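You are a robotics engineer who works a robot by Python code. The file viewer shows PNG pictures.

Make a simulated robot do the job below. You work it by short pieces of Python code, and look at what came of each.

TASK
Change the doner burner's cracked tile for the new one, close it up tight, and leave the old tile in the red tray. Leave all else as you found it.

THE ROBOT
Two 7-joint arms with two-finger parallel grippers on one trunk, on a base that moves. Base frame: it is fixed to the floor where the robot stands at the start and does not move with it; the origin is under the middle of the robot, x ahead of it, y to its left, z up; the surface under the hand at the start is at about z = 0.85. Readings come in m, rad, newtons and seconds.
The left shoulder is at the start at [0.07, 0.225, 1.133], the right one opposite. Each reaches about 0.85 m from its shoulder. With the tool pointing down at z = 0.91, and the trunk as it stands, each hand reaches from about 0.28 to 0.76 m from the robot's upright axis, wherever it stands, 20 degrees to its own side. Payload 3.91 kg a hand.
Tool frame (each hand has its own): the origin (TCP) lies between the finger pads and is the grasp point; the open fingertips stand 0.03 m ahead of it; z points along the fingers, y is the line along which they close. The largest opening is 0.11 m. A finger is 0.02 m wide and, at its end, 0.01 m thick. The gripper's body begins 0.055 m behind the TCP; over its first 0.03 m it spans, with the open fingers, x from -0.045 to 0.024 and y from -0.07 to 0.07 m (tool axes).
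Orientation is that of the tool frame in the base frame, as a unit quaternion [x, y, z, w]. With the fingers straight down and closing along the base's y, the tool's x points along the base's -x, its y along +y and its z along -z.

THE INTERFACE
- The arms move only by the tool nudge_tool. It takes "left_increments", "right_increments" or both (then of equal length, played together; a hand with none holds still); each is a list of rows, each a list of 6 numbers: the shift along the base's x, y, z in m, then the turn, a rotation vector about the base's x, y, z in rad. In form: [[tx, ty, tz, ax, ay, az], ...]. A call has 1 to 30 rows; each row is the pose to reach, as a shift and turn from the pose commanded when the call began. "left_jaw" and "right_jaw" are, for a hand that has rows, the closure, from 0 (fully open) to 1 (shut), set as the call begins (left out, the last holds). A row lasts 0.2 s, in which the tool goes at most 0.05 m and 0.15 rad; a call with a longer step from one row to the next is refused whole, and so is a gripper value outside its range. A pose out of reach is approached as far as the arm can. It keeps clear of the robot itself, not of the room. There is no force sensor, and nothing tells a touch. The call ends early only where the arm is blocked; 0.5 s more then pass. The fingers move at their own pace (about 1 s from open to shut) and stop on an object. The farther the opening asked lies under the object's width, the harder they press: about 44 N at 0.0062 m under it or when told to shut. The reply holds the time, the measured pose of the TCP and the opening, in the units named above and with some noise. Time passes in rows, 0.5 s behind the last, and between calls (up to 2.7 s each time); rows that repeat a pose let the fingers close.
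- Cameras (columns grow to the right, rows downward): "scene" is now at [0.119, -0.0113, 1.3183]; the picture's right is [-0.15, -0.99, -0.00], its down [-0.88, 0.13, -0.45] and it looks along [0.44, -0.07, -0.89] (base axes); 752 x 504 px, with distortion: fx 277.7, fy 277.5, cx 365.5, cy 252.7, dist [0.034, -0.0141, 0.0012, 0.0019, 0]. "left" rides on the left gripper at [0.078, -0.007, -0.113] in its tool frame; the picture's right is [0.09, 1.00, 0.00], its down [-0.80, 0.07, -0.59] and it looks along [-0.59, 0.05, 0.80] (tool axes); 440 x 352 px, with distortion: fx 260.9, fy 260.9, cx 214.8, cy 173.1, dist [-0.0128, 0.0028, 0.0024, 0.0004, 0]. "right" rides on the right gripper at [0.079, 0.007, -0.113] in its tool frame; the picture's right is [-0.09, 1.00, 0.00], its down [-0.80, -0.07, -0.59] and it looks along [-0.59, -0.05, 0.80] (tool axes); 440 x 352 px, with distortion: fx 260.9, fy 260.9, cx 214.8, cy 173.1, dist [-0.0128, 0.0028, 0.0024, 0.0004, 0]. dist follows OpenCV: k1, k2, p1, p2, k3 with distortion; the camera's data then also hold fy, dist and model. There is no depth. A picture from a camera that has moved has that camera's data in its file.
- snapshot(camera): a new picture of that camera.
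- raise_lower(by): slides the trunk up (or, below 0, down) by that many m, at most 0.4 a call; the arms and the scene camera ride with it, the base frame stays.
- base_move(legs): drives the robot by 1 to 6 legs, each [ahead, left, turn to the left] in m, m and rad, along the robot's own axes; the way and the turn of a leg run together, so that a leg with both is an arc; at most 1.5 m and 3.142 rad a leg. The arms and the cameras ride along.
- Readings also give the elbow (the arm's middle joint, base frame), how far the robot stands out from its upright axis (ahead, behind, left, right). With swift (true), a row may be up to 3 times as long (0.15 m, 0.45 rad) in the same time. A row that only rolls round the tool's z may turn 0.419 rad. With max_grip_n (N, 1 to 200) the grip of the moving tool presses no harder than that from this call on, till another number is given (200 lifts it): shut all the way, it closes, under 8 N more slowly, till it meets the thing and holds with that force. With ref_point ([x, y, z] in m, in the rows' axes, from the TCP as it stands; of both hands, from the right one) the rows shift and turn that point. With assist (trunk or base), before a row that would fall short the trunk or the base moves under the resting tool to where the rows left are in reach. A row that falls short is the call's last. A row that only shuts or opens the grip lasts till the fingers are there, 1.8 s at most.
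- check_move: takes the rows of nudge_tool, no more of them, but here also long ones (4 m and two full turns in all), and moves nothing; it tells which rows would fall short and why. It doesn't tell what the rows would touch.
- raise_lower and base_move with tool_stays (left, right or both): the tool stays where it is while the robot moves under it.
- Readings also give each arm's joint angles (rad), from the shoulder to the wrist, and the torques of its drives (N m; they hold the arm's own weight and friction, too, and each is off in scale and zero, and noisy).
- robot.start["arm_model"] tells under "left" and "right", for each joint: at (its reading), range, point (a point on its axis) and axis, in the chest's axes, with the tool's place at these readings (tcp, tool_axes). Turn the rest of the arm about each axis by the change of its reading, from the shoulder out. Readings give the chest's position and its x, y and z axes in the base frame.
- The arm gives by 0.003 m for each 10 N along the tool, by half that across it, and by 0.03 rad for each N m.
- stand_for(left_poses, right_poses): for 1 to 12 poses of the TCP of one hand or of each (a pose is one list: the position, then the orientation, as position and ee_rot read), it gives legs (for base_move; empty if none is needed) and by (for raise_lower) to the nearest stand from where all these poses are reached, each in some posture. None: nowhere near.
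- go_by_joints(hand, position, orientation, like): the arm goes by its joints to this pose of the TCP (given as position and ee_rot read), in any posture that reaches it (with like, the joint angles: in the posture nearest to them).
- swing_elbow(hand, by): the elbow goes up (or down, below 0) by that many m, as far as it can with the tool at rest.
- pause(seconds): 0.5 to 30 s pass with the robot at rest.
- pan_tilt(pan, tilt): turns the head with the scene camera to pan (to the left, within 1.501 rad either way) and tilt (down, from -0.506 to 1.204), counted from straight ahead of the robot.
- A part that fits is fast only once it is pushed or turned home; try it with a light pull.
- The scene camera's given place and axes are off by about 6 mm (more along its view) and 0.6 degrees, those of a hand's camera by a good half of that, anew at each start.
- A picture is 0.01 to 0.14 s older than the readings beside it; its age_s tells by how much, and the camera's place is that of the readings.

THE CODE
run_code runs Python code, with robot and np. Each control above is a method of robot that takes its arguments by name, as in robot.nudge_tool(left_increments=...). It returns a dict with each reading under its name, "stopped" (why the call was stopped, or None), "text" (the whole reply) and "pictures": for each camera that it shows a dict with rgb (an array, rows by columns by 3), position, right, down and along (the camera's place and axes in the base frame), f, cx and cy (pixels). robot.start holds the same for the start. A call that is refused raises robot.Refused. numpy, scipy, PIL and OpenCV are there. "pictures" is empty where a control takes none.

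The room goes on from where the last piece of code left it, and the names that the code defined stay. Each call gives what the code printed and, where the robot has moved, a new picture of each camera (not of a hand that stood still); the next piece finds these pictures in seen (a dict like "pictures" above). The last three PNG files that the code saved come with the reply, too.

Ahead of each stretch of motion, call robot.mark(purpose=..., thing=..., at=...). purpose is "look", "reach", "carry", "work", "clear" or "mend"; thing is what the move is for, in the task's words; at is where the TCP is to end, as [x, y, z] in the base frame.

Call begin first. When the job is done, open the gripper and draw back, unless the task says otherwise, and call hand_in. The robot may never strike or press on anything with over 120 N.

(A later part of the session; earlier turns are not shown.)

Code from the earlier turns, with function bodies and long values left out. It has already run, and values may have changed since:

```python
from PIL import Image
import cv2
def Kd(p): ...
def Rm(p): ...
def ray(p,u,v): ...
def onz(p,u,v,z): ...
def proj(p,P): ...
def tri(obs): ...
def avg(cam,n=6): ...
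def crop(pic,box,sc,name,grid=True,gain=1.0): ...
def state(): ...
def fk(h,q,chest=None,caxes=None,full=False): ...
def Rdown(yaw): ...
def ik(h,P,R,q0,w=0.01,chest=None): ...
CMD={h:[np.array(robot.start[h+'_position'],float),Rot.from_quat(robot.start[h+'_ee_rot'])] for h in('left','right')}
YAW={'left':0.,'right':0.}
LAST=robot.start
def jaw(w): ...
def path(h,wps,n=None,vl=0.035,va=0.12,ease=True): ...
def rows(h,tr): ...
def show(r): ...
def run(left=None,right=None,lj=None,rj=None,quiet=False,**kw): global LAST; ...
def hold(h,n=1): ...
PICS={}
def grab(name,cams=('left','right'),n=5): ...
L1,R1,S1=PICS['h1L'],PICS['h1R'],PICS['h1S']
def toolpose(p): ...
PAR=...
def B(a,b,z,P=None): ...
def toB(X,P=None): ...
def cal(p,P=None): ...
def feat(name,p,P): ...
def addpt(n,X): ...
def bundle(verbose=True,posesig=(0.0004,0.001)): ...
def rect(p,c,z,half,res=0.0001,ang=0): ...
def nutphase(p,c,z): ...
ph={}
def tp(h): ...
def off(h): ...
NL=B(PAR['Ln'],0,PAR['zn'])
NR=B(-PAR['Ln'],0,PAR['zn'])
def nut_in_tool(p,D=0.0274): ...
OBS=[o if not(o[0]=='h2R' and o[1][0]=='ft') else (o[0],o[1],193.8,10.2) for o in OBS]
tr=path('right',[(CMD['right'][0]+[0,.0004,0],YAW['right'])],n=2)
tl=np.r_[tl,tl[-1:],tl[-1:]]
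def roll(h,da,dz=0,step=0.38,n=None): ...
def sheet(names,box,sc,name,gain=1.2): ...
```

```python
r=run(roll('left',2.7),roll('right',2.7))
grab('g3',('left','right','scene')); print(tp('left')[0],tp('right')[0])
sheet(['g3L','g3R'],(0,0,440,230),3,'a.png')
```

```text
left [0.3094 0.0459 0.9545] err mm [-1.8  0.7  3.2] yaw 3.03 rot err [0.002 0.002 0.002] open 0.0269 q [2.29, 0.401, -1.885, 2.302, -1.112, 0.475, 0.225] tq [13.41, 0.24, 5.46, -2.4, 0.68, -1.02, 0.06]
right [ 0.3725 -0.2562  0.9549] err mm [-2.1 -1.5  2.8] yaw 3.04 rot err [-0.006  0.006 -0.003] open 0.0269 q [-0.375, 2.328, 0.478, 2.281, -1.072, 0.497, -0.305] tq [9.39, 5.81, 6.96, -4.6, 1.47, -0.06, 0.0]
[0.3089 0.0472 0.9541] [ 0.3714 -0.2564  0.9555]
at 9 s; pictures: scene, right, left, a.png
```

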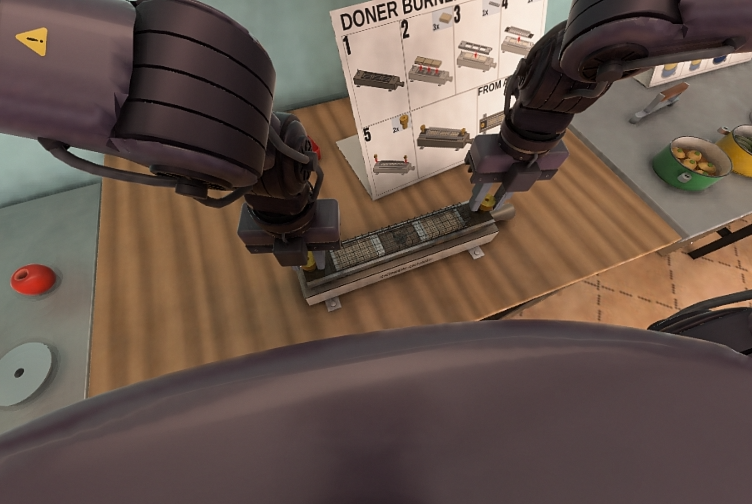

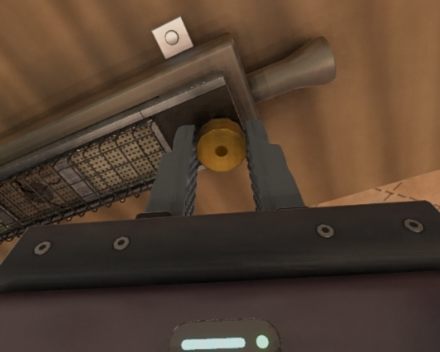

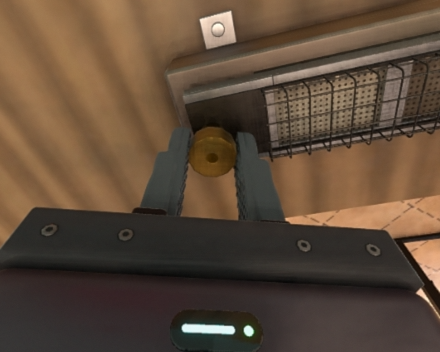

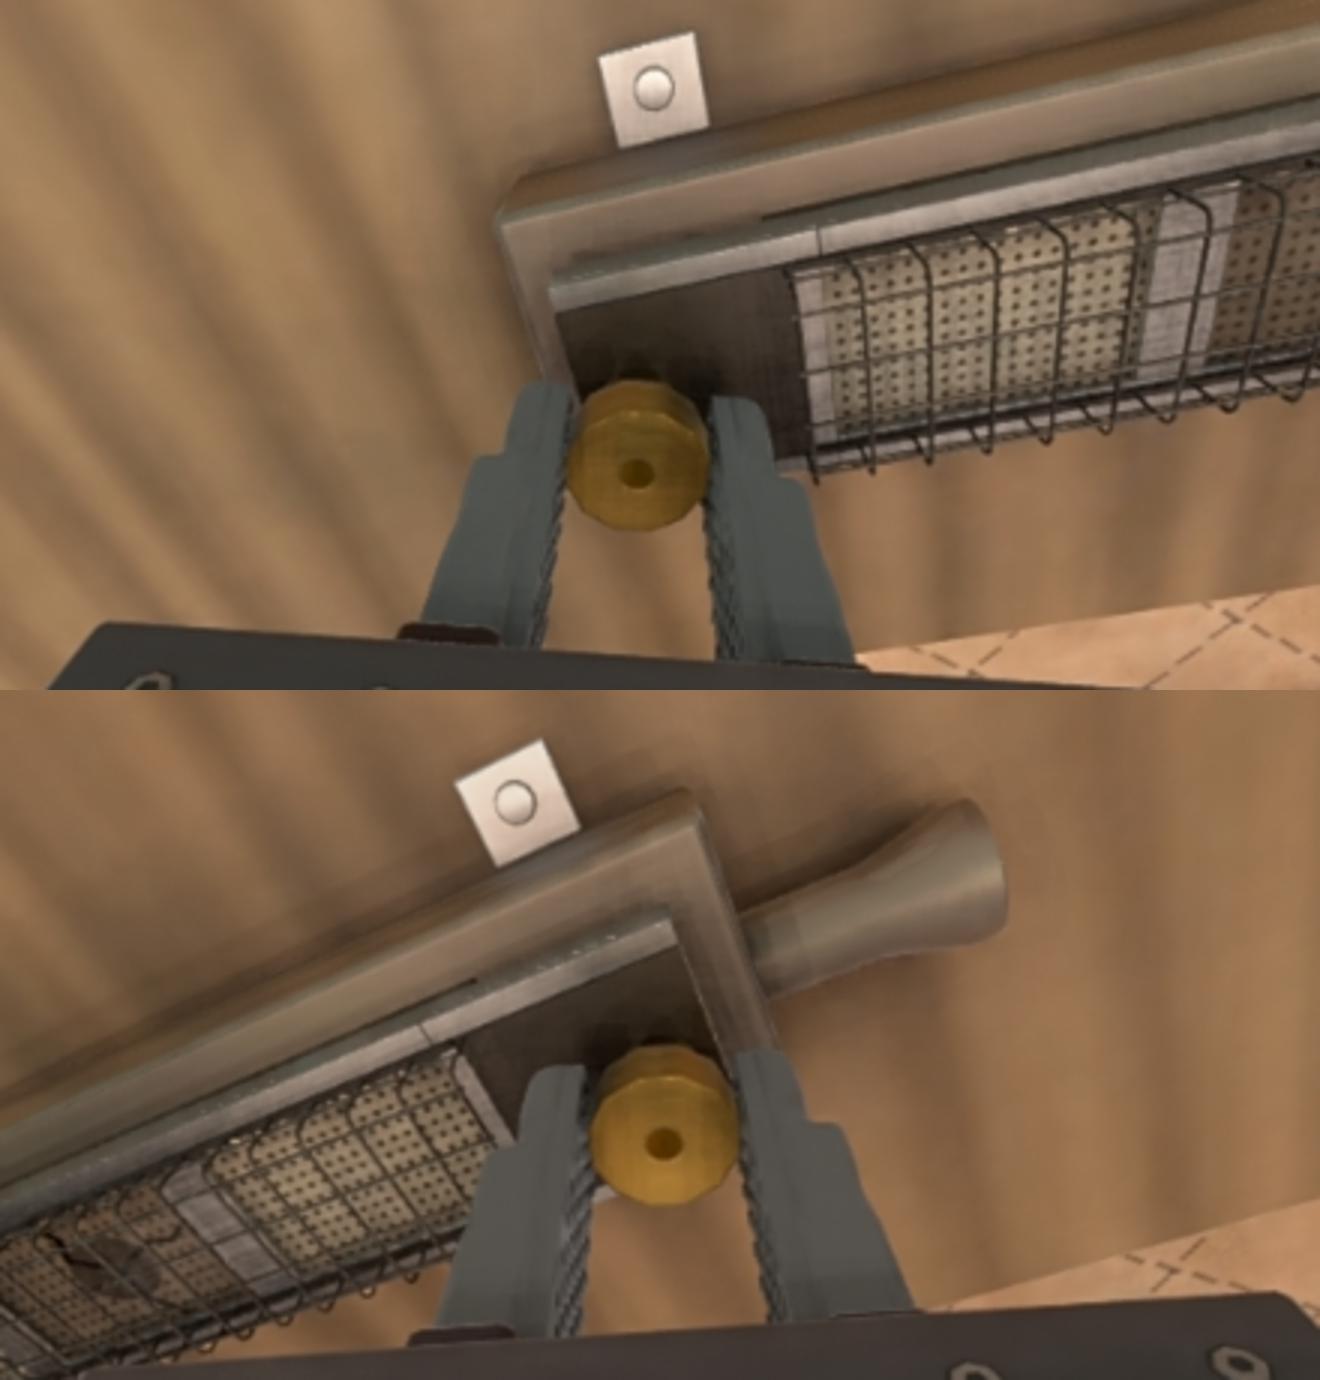

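```python
print([l for l in LAST['text'].split('\n') if 'allow' in l])
try:
    r=run(roll('left',2.6,dz=0.003),roll('right',2.6,dz=0.003))
except robot.Refused as e: print('refused',e)
grab('g4'); print(tp('left')[0],tp('right')[0])
print([l for l in LAST['text'].split('\n') if 'allow' in l])
sheet(['g4L','g4R'],(0,0,440,230),3,'a.png')
```

```text
["left joints allow a turn about the tool's z of: [3.316, -2.793]", "right joints allow a turn about the tool's z of: [3.316, -2.793]"]
left [0.3108 0.0453 0.9547] err mm [-0.4  0.1  0.4] yaw 5.63 rot err [-0.004  0.001  0.002] open 0.0269 q [2.161, 0.436, -1.768, 2.295, -1.25, 0.433, 2.798] tq [16.34, 1.62, 6.12, -1.39, -0.34, 0.53, 0.08]
right [ 0.3735 -0.2563  0.9545] err mm [-1.1 -1.6 -0.6] yaw 5.64 rot err [-0.003 -0.003  0.   ] open 0.0269 q [-0.344, 2.346, 0.449, 2.297, -1.038, 0.497, -2.896] tq [10.39, 5.73, 7.82, -6.12, 0.78, 0.14, -0.01]
[0.3093 0.0469 0.9541] [ 0.3722 -0.2571  0.9544]
["left joints allow a turn about the tool's z of: [5.934, -0.175]", "right joints allow a turn about the tool's z of: [5.934, -0.175]"]
at 11 s; pictures: scene, right, left, a.png
```

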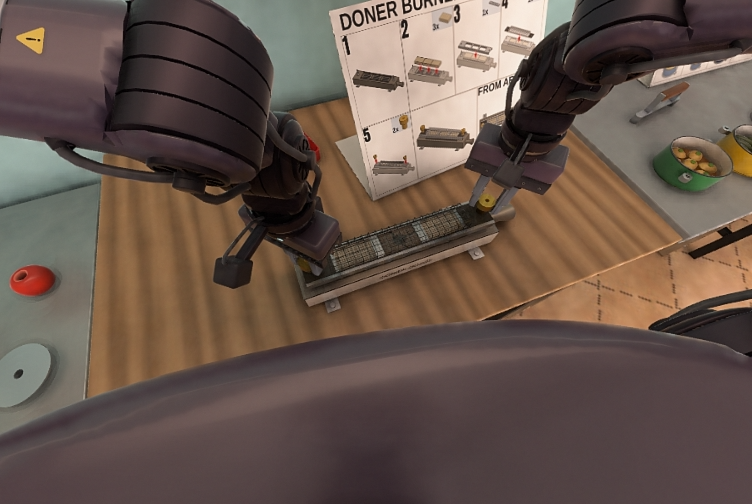

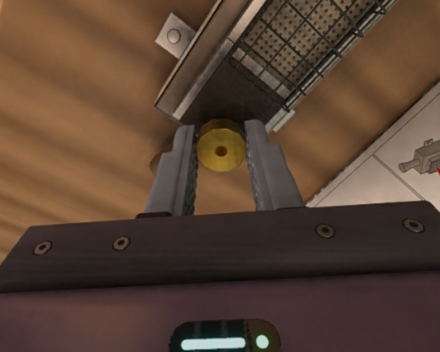

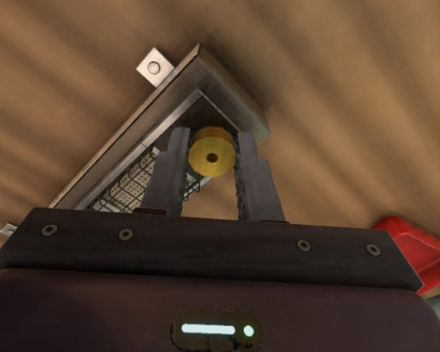

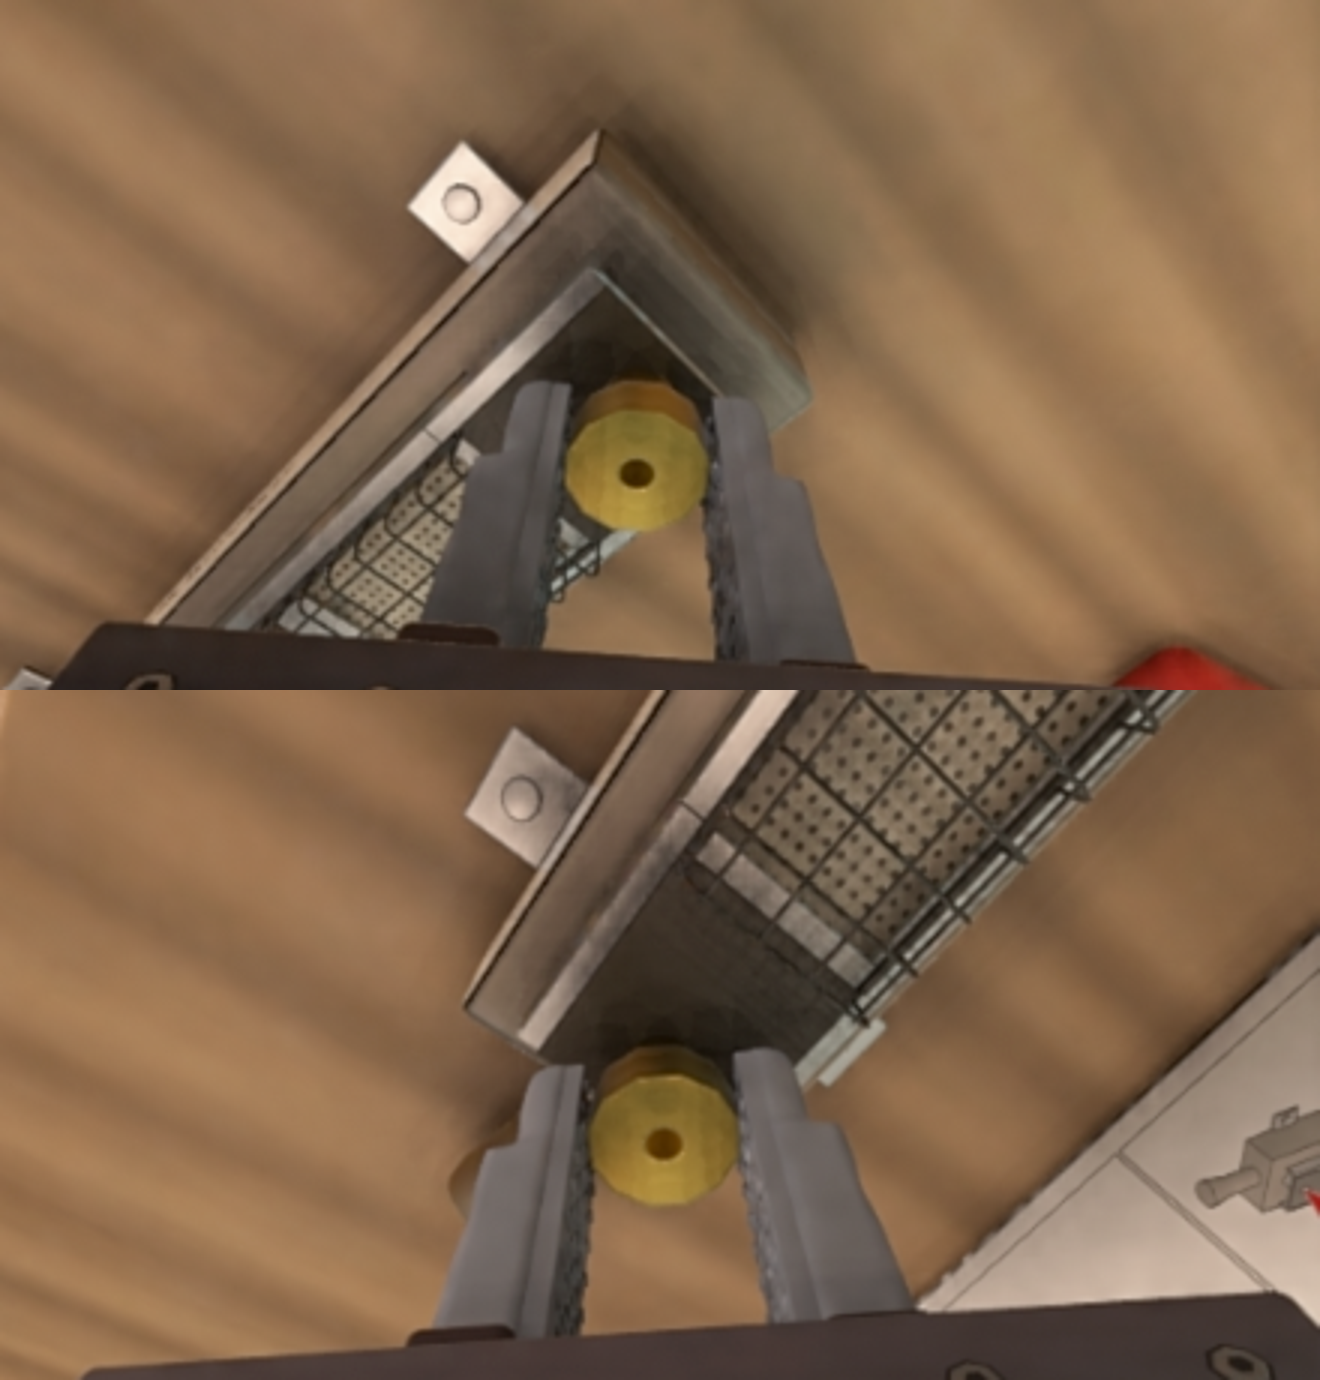

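```python
TURN={'left':5.7,'right':5.7}
def zz(h): return 0.5*(tp(h)[0][2]+LAST[h+'_position'][2])
def stroke(hs,back,fwd,dzb,dzf,name):
    k=lambda f:{h:f(h) for h in hs}
    J=lambda w:{h[0]+'j':w for h in hs}
    run(**k(lambda h:np.r_[hold(h),roll(h,back,dz=dzb,step=0.41)]),**J(0.039),quiet=True)
    z0=k(zz); p0=k(lambda h:tp(h)[0])
    r=run(**k(lambda h:np.r_[hold(h),roll(h,fwd,dz=dzf,step=0.41)]),**J(0))
    grab(name,hs)
    for h in hs: TURN[h]+=fwd; print(h,'free pos',p0[h],'now',tp(h)[0],'rise mm %.1f'%((zz(h)-z0[h])*1000),'turned',TURN[h])
stroke(('left','right'),-5.76,5.76,-0.002,0.004,'g5')
sheet(['g4L','g5L','g4R','g5R'],(150,90,290,200),5,'a.png')
```

```text
left [0.3094 0.0484 0.9538] err mm [-1.8  3.2 -2.5] yaw 5.63 rot err [0.005 0.003 0.004] open 0.0273 q [2.164, 0.431, -1.77, 2.293, -1.251, 0.44, 2.805] tq [20.73, 1.86, 11.49, -4.6, 0.31, -1.16, -0.02]
right [ 0.3721 -0.2569  0.9559] err mm [-2.5 -2.2 -1.2] yaw 5.64 rot err [-0.006 -0.006 -0.004] open 0.0268 q [-0.332, 2.354, 0.44, 2.3, -1.028, 0.503, -2.887] tq [10.87, 4.78, 8.46, -5.19, 1.41, 0.43, 0.03]
left free pos [0.3083 0.048  0.9529] now [0.3094 0.0471 0.9545] rise mm 1.4 turned 11.46
right free pos [ 0.3723 -0.2553  0.9551] now [ 0.3727 -0.2579  0.957 ] rise mm 1.2 turned 11.46
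at 19 s; pictures: scene, a.png
```

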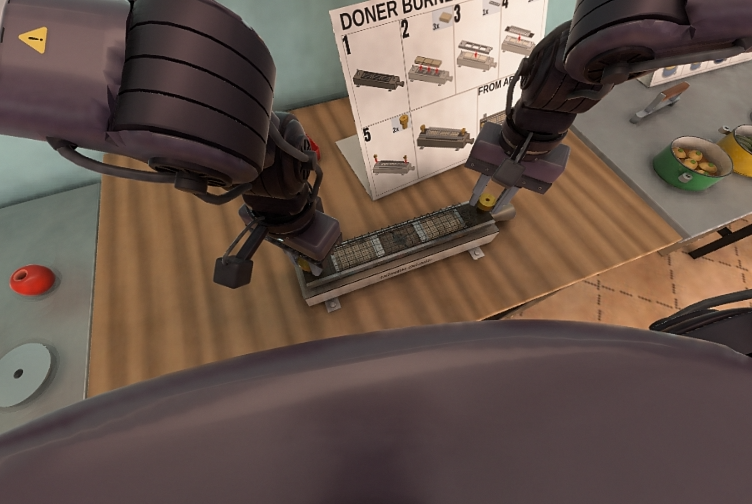

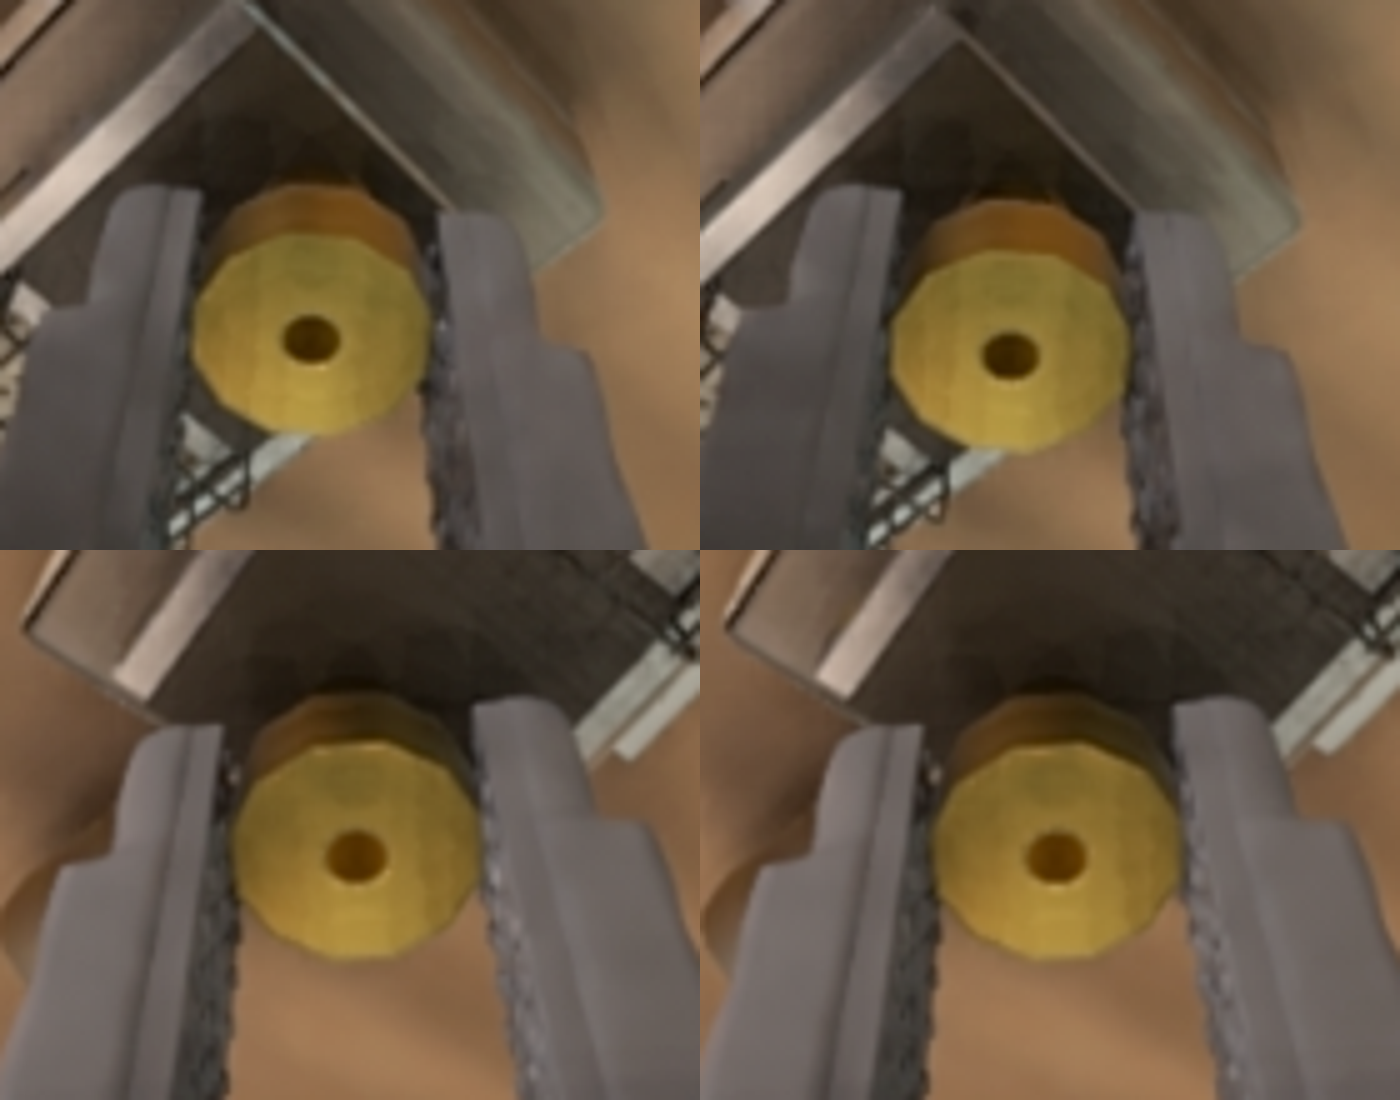

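```python
def roll(h,da,dz=0,step=0.38,n=None,dxy=(0,0)):
    n=n or int(np.ceil(abs(da)/step+1))
    v=np.ones(n)
    if n>2: v[0]=v[-1]=0.5
    u=np.cumsum(v)/v.sum()
    return np.array([np.r_[CMD[h][0]+np.array([dxy[0],dxy[1],dz])*x,YAW[h]+da*x] for x in u])
def pos(h): return 0.5*(tp(h)[0]+np.array(LAST[h+'_position']))
def stroke(hs,back,fwd,dzb,dzf,name,dxy={}):
    k=lambda f:{h:f(h) for h in hs}
    J=lambda w:{h[0]+'j':w for h in hs}
    run(**k(lambda h:np.r_[hold(h),roll(h,back,dz=dzb,step=0.41,dxy=dxy.get(h,(0,0)))]),**J(0.039),quiet=True)
    p0=k(pos); grab(name+'o',hs,2)
    r=run(**k(lambda h:np.r_[hold(h),roll(h,fwd,dz=dzf,step=0.41)]),**J(0))
    grab(name,hs)
    for h in hs: TURN[h]+=fwd; print(h,'free pos',p0[h],'now',pos(h),'rise mm %.1f'%((pos(h)-p0[h])[2]*1000),'turned',TURN[h])
stroke(('left','right'),-5.76,5.76,-0.0027,0.004,'g6',dxy={'left':(.001,-.0008)})
sheet(['g6oL','g6L','g6oR','g6R'],(150,90,290,200),5,'a.png')
```

```text
left [0.3116 0.0458 0.9546] err mm [-0.6  1.4 -3. ] yaw 5.63 rot err [0.004 0.007 0.004] open 0.027 q [2.157, 0.431, -1.765, 2.288, -1.257, 0.44, 2.798] tq [22.38, 1.93, 11.12, -5.03, 0.24, -0.69, 0.11]
right [ 0.3736 -0.2578  0.9574] err mm [-1.  -3.1 -1. ] yaw 5.64 rot err [-0.006 -0.     0.002] open 0.0271 q [-0.335, 2.358, 0.44, 2.293, -1.03, 0.508, -2.897] tq [11.55, 5.4, 8.38, -5.46, 1.25, 0.76, 0.01]
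left free pos [0.3099 0.0466 0.9536] now [0.3106 0.0462 0.955 ] rise mm 1.4 turned 17.22
right free pos [ 0.3735 -0.2546  0.9568] now [ 0.3733 -0.2577  0.9576] rise mm 0.8 turned 17.22
at 28 s; pictures: scene, a.png
```

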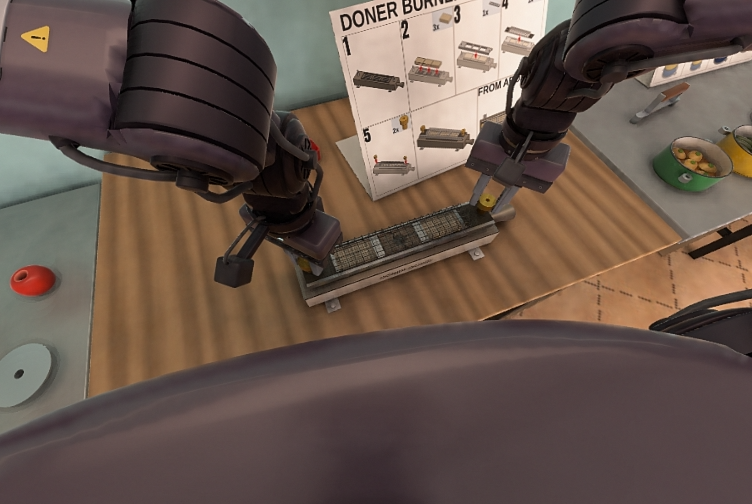

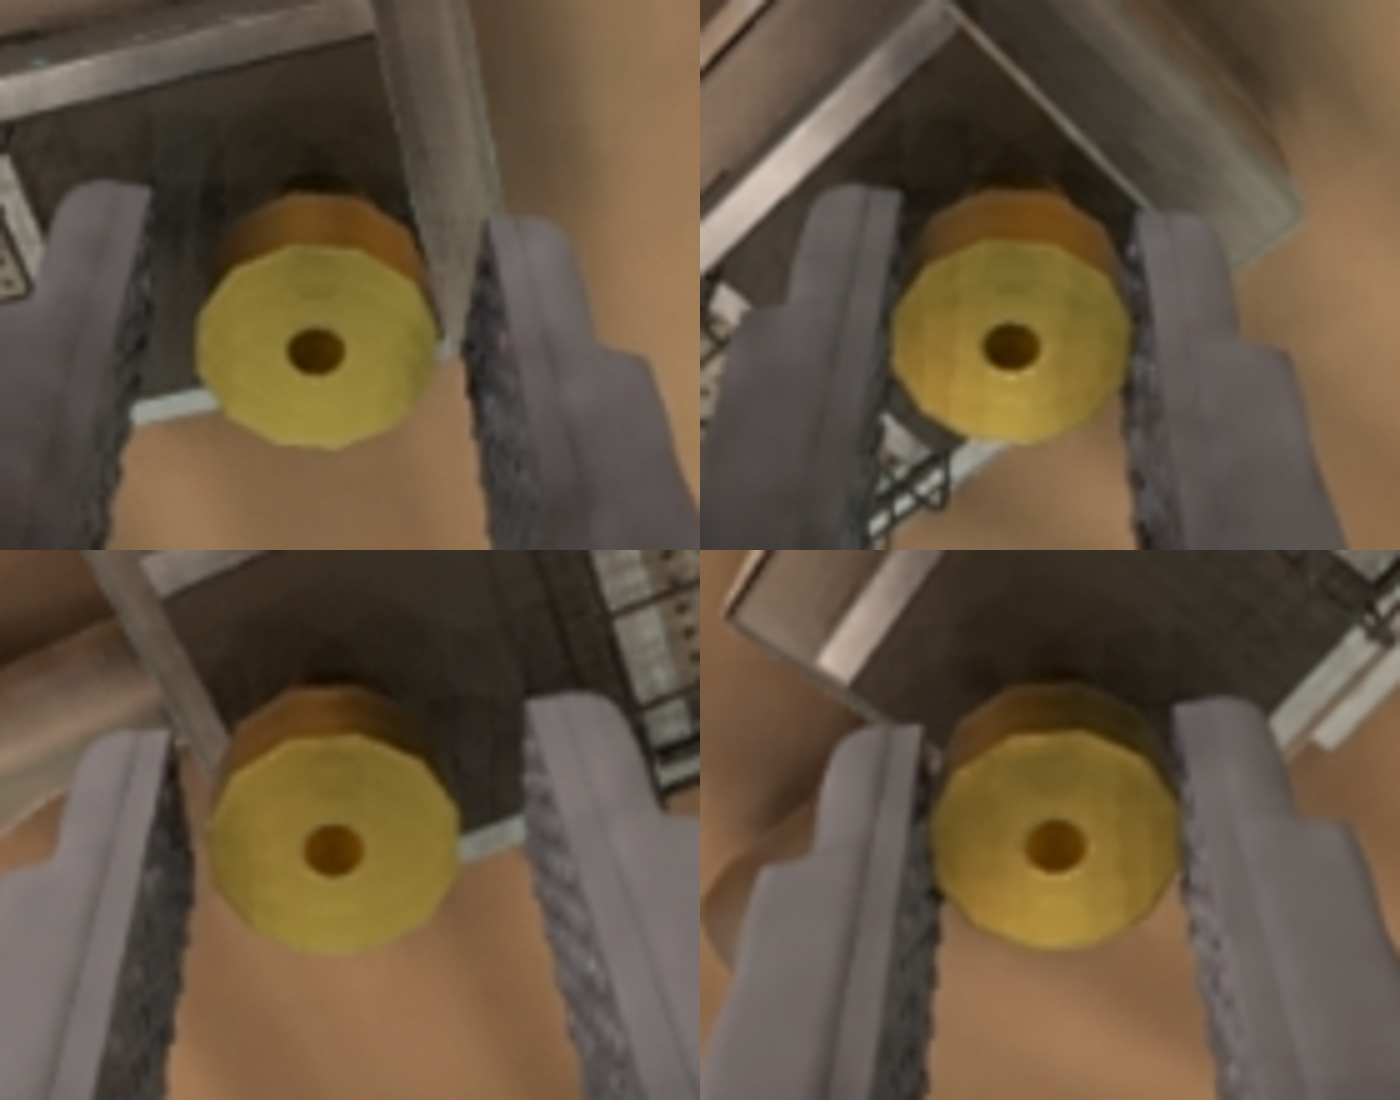

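```python
AX={'left':np.array([0.3100,0.0468]),'right':np.array([0.3728,-0.2566])}
def stroke(hs,back,fwd,dzb,dzf,name,ztgt=None):
    k=lambda f:{h:f(h) for h in hs}
    J=lambda w:{h[0]+'j':w for h in hs}
    run(**k(lambda h:np.r_[hold(h),roll(h,back,dz=dzb,step=0.41)]),**J(0.039),quiet=True)
    p0=k(pos); grab(name+'o',hs,2)
    T={}
    for h in hs:
        d=np.r_[AX[h]-p0[h][:2],0 if ztgt is None else ztgt[h]-p0[h][2]]; d=np.clip(d,-.003,.003)*0.8; p0[h]=p0[h]+d
        t=np.r_[hold(h,3),roll(h,fwd,dz=dzf,step=0.41)]; t[:,:3]+=d; T[h]=t
    r=run(**T,**J(0))
    grab(name,hs)
    for h in hs: TURN[h]+=fwd; print(h,'grip pos',p0[h],'now',pos(h),'rise mm %.1f'%((pos(h)-p0[h])[2]*1000),'turned',TURN[h])
stroke(('left','right'),-5.76,5.76,-0.003,0.004,'g7',ztgt={'left':.956,'right':.956})
sheet(['g7oL','g7L','g7oR','g7R'],(150,90,290,200),5,'a.png')
```

```text
left [0.3113 0.0472 0.9567] err mm [-1.8  1.7 -3. ] yaw 5.63 rot err [-0.003  0.003 -0.007] open 0.0269 q [2.159, 0.44, -1.761, 2.293, -1.257, 0.44, 2.787] tq [22.61, 4.51, 9.29, -4.53, -1.0, -0.25, 0.1]
right [ 0.3735 -0.2578  0.9583] err mm [-0.7 -0.8 -0.3] yaw 5.64 rot err [-0. -0.  0.] open 0.0268 q [-0.304, 2.389, 0.396, 2.297, -0.981, 0.524, -2.889] tq [10.56, 5.99, 6.56, -6.58, -0.35, -0.13, -0.01]
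left grip pos [0.3098 0.0465 0.9557] now [0.3107 0.0467 0.9564] rise mm 0.7 turned 22.979999999999997
right grip pos [ 0.3729 -0.256   0.9562] now [ 0.3738 -0.2578  0.9581] rise mm 1.9 turned 22.979999999999997
at 37 s; pictures: scene, a.png
```

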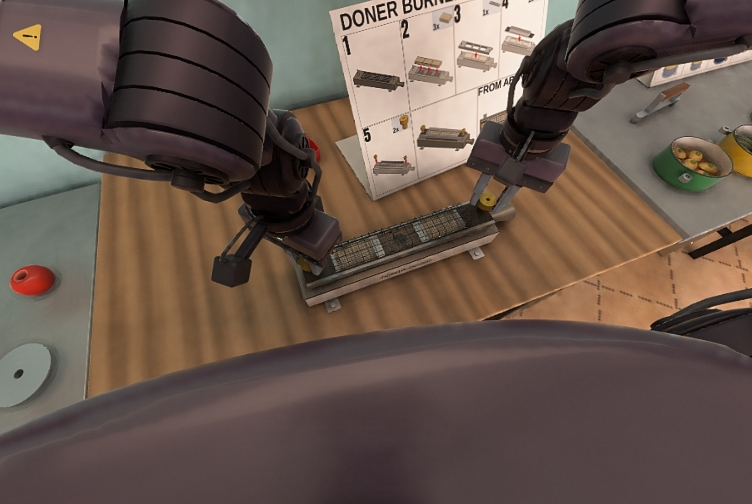

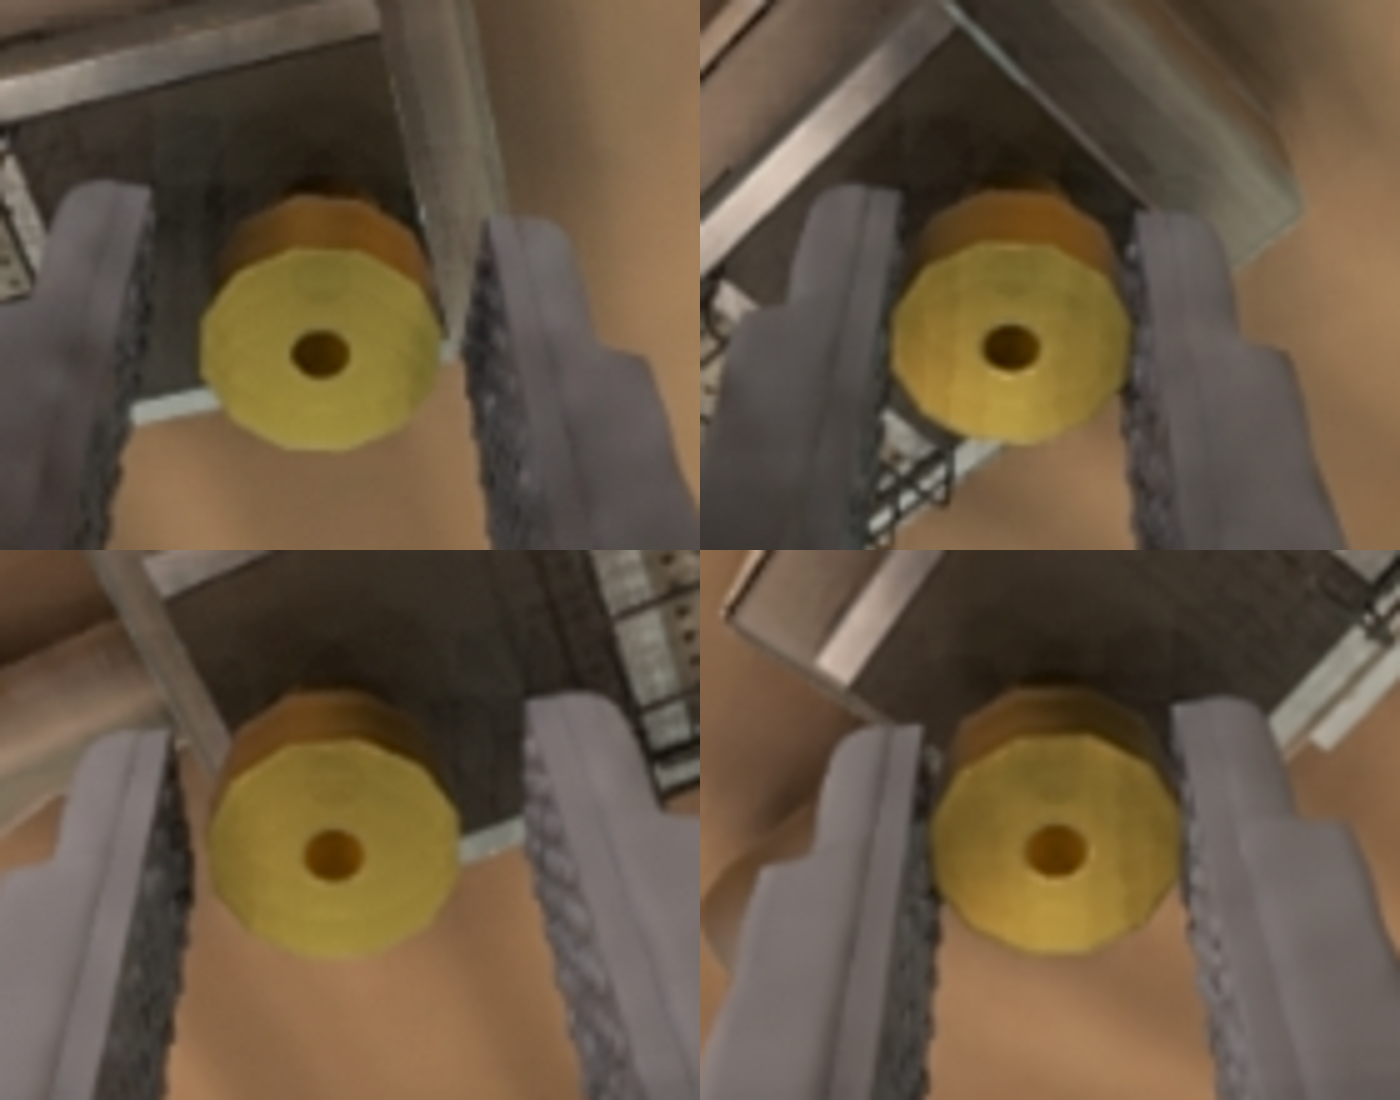

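```python
p0=pos('right')
r=run(right=path('right',[(CMD['right'][0]+[0,0,.004],YAW['right'])],n=2))
print(pos('right')-p0)
```

```text
left [0.3113 0.0472 0.9567] err mm [-1.8  1.7 -3. ] yaw 5.63 rot err [-0.001  0.004  0.004] open 0.0269 q [2.159, 0.44, -1.758, 2.295, -1.257, 0.442, 2.8] tq [22.76, 3.71, 8.83, -4.81, -1.21, -0.6, 0.09]
right [ 0.3734 -0.2578  0.9583] err mm [-0.8 -0.8 -4.3] yaw 5.64 rot err [ 0.001 -0.003  0.   ] open 0.0268 q [-0.298, 2.386, 0.394, 2.3, -0.981, 0.524, -2.889] tq [14.37, 5.77, 7.78, -7.62, -1.23, -0.22, 0.09]
[-0. -0.  0.]
at 37 s; pictures: scene
```

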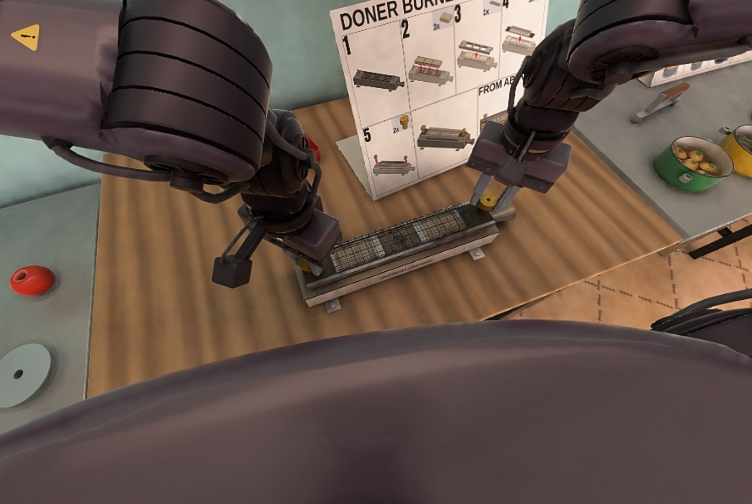

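```python
def stroke(hs,back,fwd,dzb,dzf,name,ztgt=None):
    k=lambda f:{h:f(h) for h in hs}
    J=lambda w:{h[0]+'j':w for h in hs}
    T={}
    for h in hs:
        t=np.r_[hold(h,3),roll(h,back,step=0.41)]; t[:,2]+=dzb[h]; T[h]=t
    run(**T,**J(0.039),quiet=True)
    p0=k(pos); grab(name+'o',hs,2)
    T={}
    for h in hs:
        d=np.r_[AX[h]-p0[h][:2],0 if ztgt is None else ztgt[h]-p0[h][2]]; d=np.clip(d,-.003,.003)*0.8; p0[h]=p0[h]+d
        t=np.r_[hold(h,3),roll(h,fwd,dz=dzf,step=0.41)]; t[:,:3]+=d; T[h]=t
    r=run(**T,**J(0))
    grab(name,hs)
    for h in hs: TURN[h]+=fwd; print(h,'grip pos',p0[h],'now',pos(h),'rise mm %.1f'%((pos(h)-p0[h])[2]*1000),'turned',TURN[h])
stroke(('left','right'),-5.76,5.76,{'left':-.003,'right':-.007},0.004,'g8',ztgt={'left':.957,'right':.957})
sheet(['g8oL','g8L','g8oR','g8R'],(150,90,290,200),5,'a.png')
```

```text
left [0.3121 0.0479 0.9598] err mm [-0.5  2.5 -0.8] yaw 5.63 rot err [0.003 0.003 0.004] open 0.027 q [2.157, 0.435, -1.751, 2.283, -1.271, 0.449, 2.791] tq [18.56, 1.28, 7.97, -3.43, -0.31, -0.29, -0.02]
right [ 0.3729 -0.2572  0.9619] err mm [-1.4 -1.2  2.6] yaw 5.64 rot err [-0.002  0.001  0.002] open 0.0269 q [-0.309, 2.377, 0.414, 2.29, -1.005, 0.531, -2.899] tq [8.82, 5.74, 6.03, -4.94, -0.04, -0.08, 0.1]
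left grip pos [0.3101 0.0468 0.957 ] now [0.3112 0.0475 0.9605] rise mm 3.5 turned 28.739999999999995
right grip pos [ 0.3728 -0.2568  0.9571] now [ 0.3732 -0.2567  0.9617] rise mm 4.6 turned 28.739999999999995
at 46 s; pictures: scene, right, left, a.png
```

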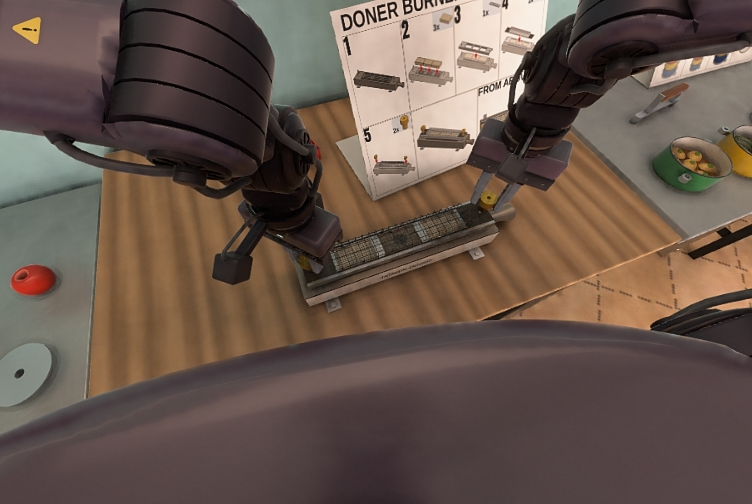

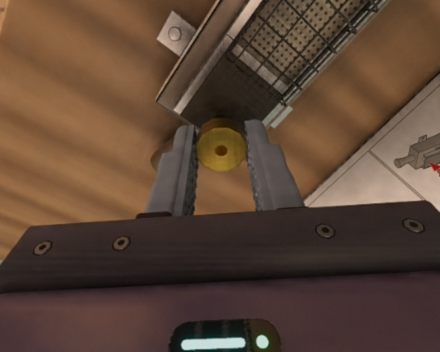

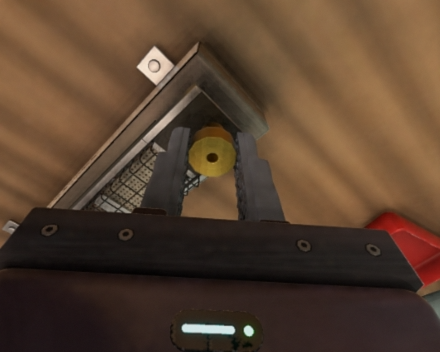

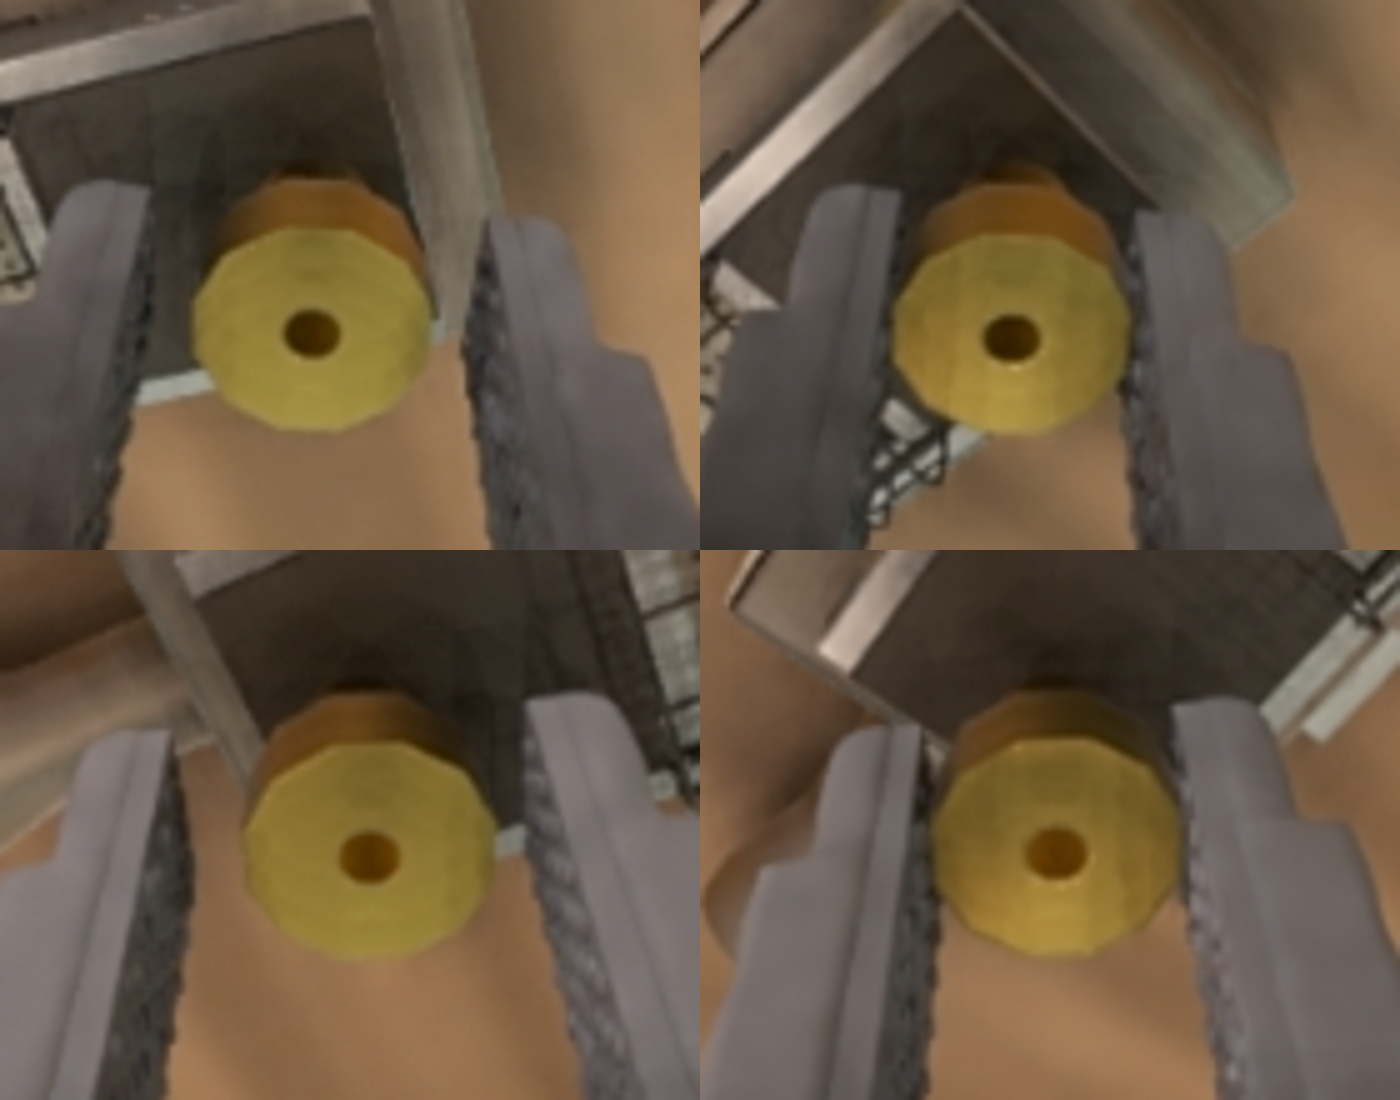

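```python
robot.mark(purpose='carry',thing='the two thumb nuts, off the studs',at=[0.310,0.047,1.0])
z0={h:pos(h) for h in('left','right')}
r=run(*[path(h,[(CMD[h][0]+[0,0,.008],YAW[h])],n=2) for h in('left','right')],quiet=True)
d={h:pos(h)-z0[h] for h in z0};print(d)
if min(v[2] for v in d.values())>0.005:
    r=run(*[path(h,[(CMD[h][0]+[0,0,.032],YAW[h])],n=4) for h in('left','right')])
grab('n1',('left','right','scene'))
sheet(['n1L','n1R'],(100,20,340,200),4,'a.png',gain=1.6)
crop(PICS['n1S'],(280,160,530,320),5,'b.png',gain=1.3)
```

```text
{'left': array([0.0006, 0.001 , 0.008 ]), 'right': array([0.0001, 0.0001, 0.0084])}
left [0.3107 0.0467 1.0016] err mm [-1.9  1.3  1. ] yaw 5.63 rot err [ 0.002 -0.001 -0.002] open 0.027 q [2.335, 0.447, -1.763, 2.271, -1.22, 0.613, 2.787] tq [16.57, 1.44, 7.26, -3.66, 0.09, 0.19, 0.07]
right [ 0.3725 -0.2563  1.0006] err mm [-1.8 -0.3  1.3] yaw 5.64 rot err [-0.    -0.    -0.002] open 0.0269 q [-0.206, 2.391, 0.442, 2.269, -1.065, 0.656, -2.922] tq [9.03, 5.51, 6.02, -5.66, -0.07, 0.12, 0.1]
at 48 s; pictures: scene, right, left, a.png, b.png
```

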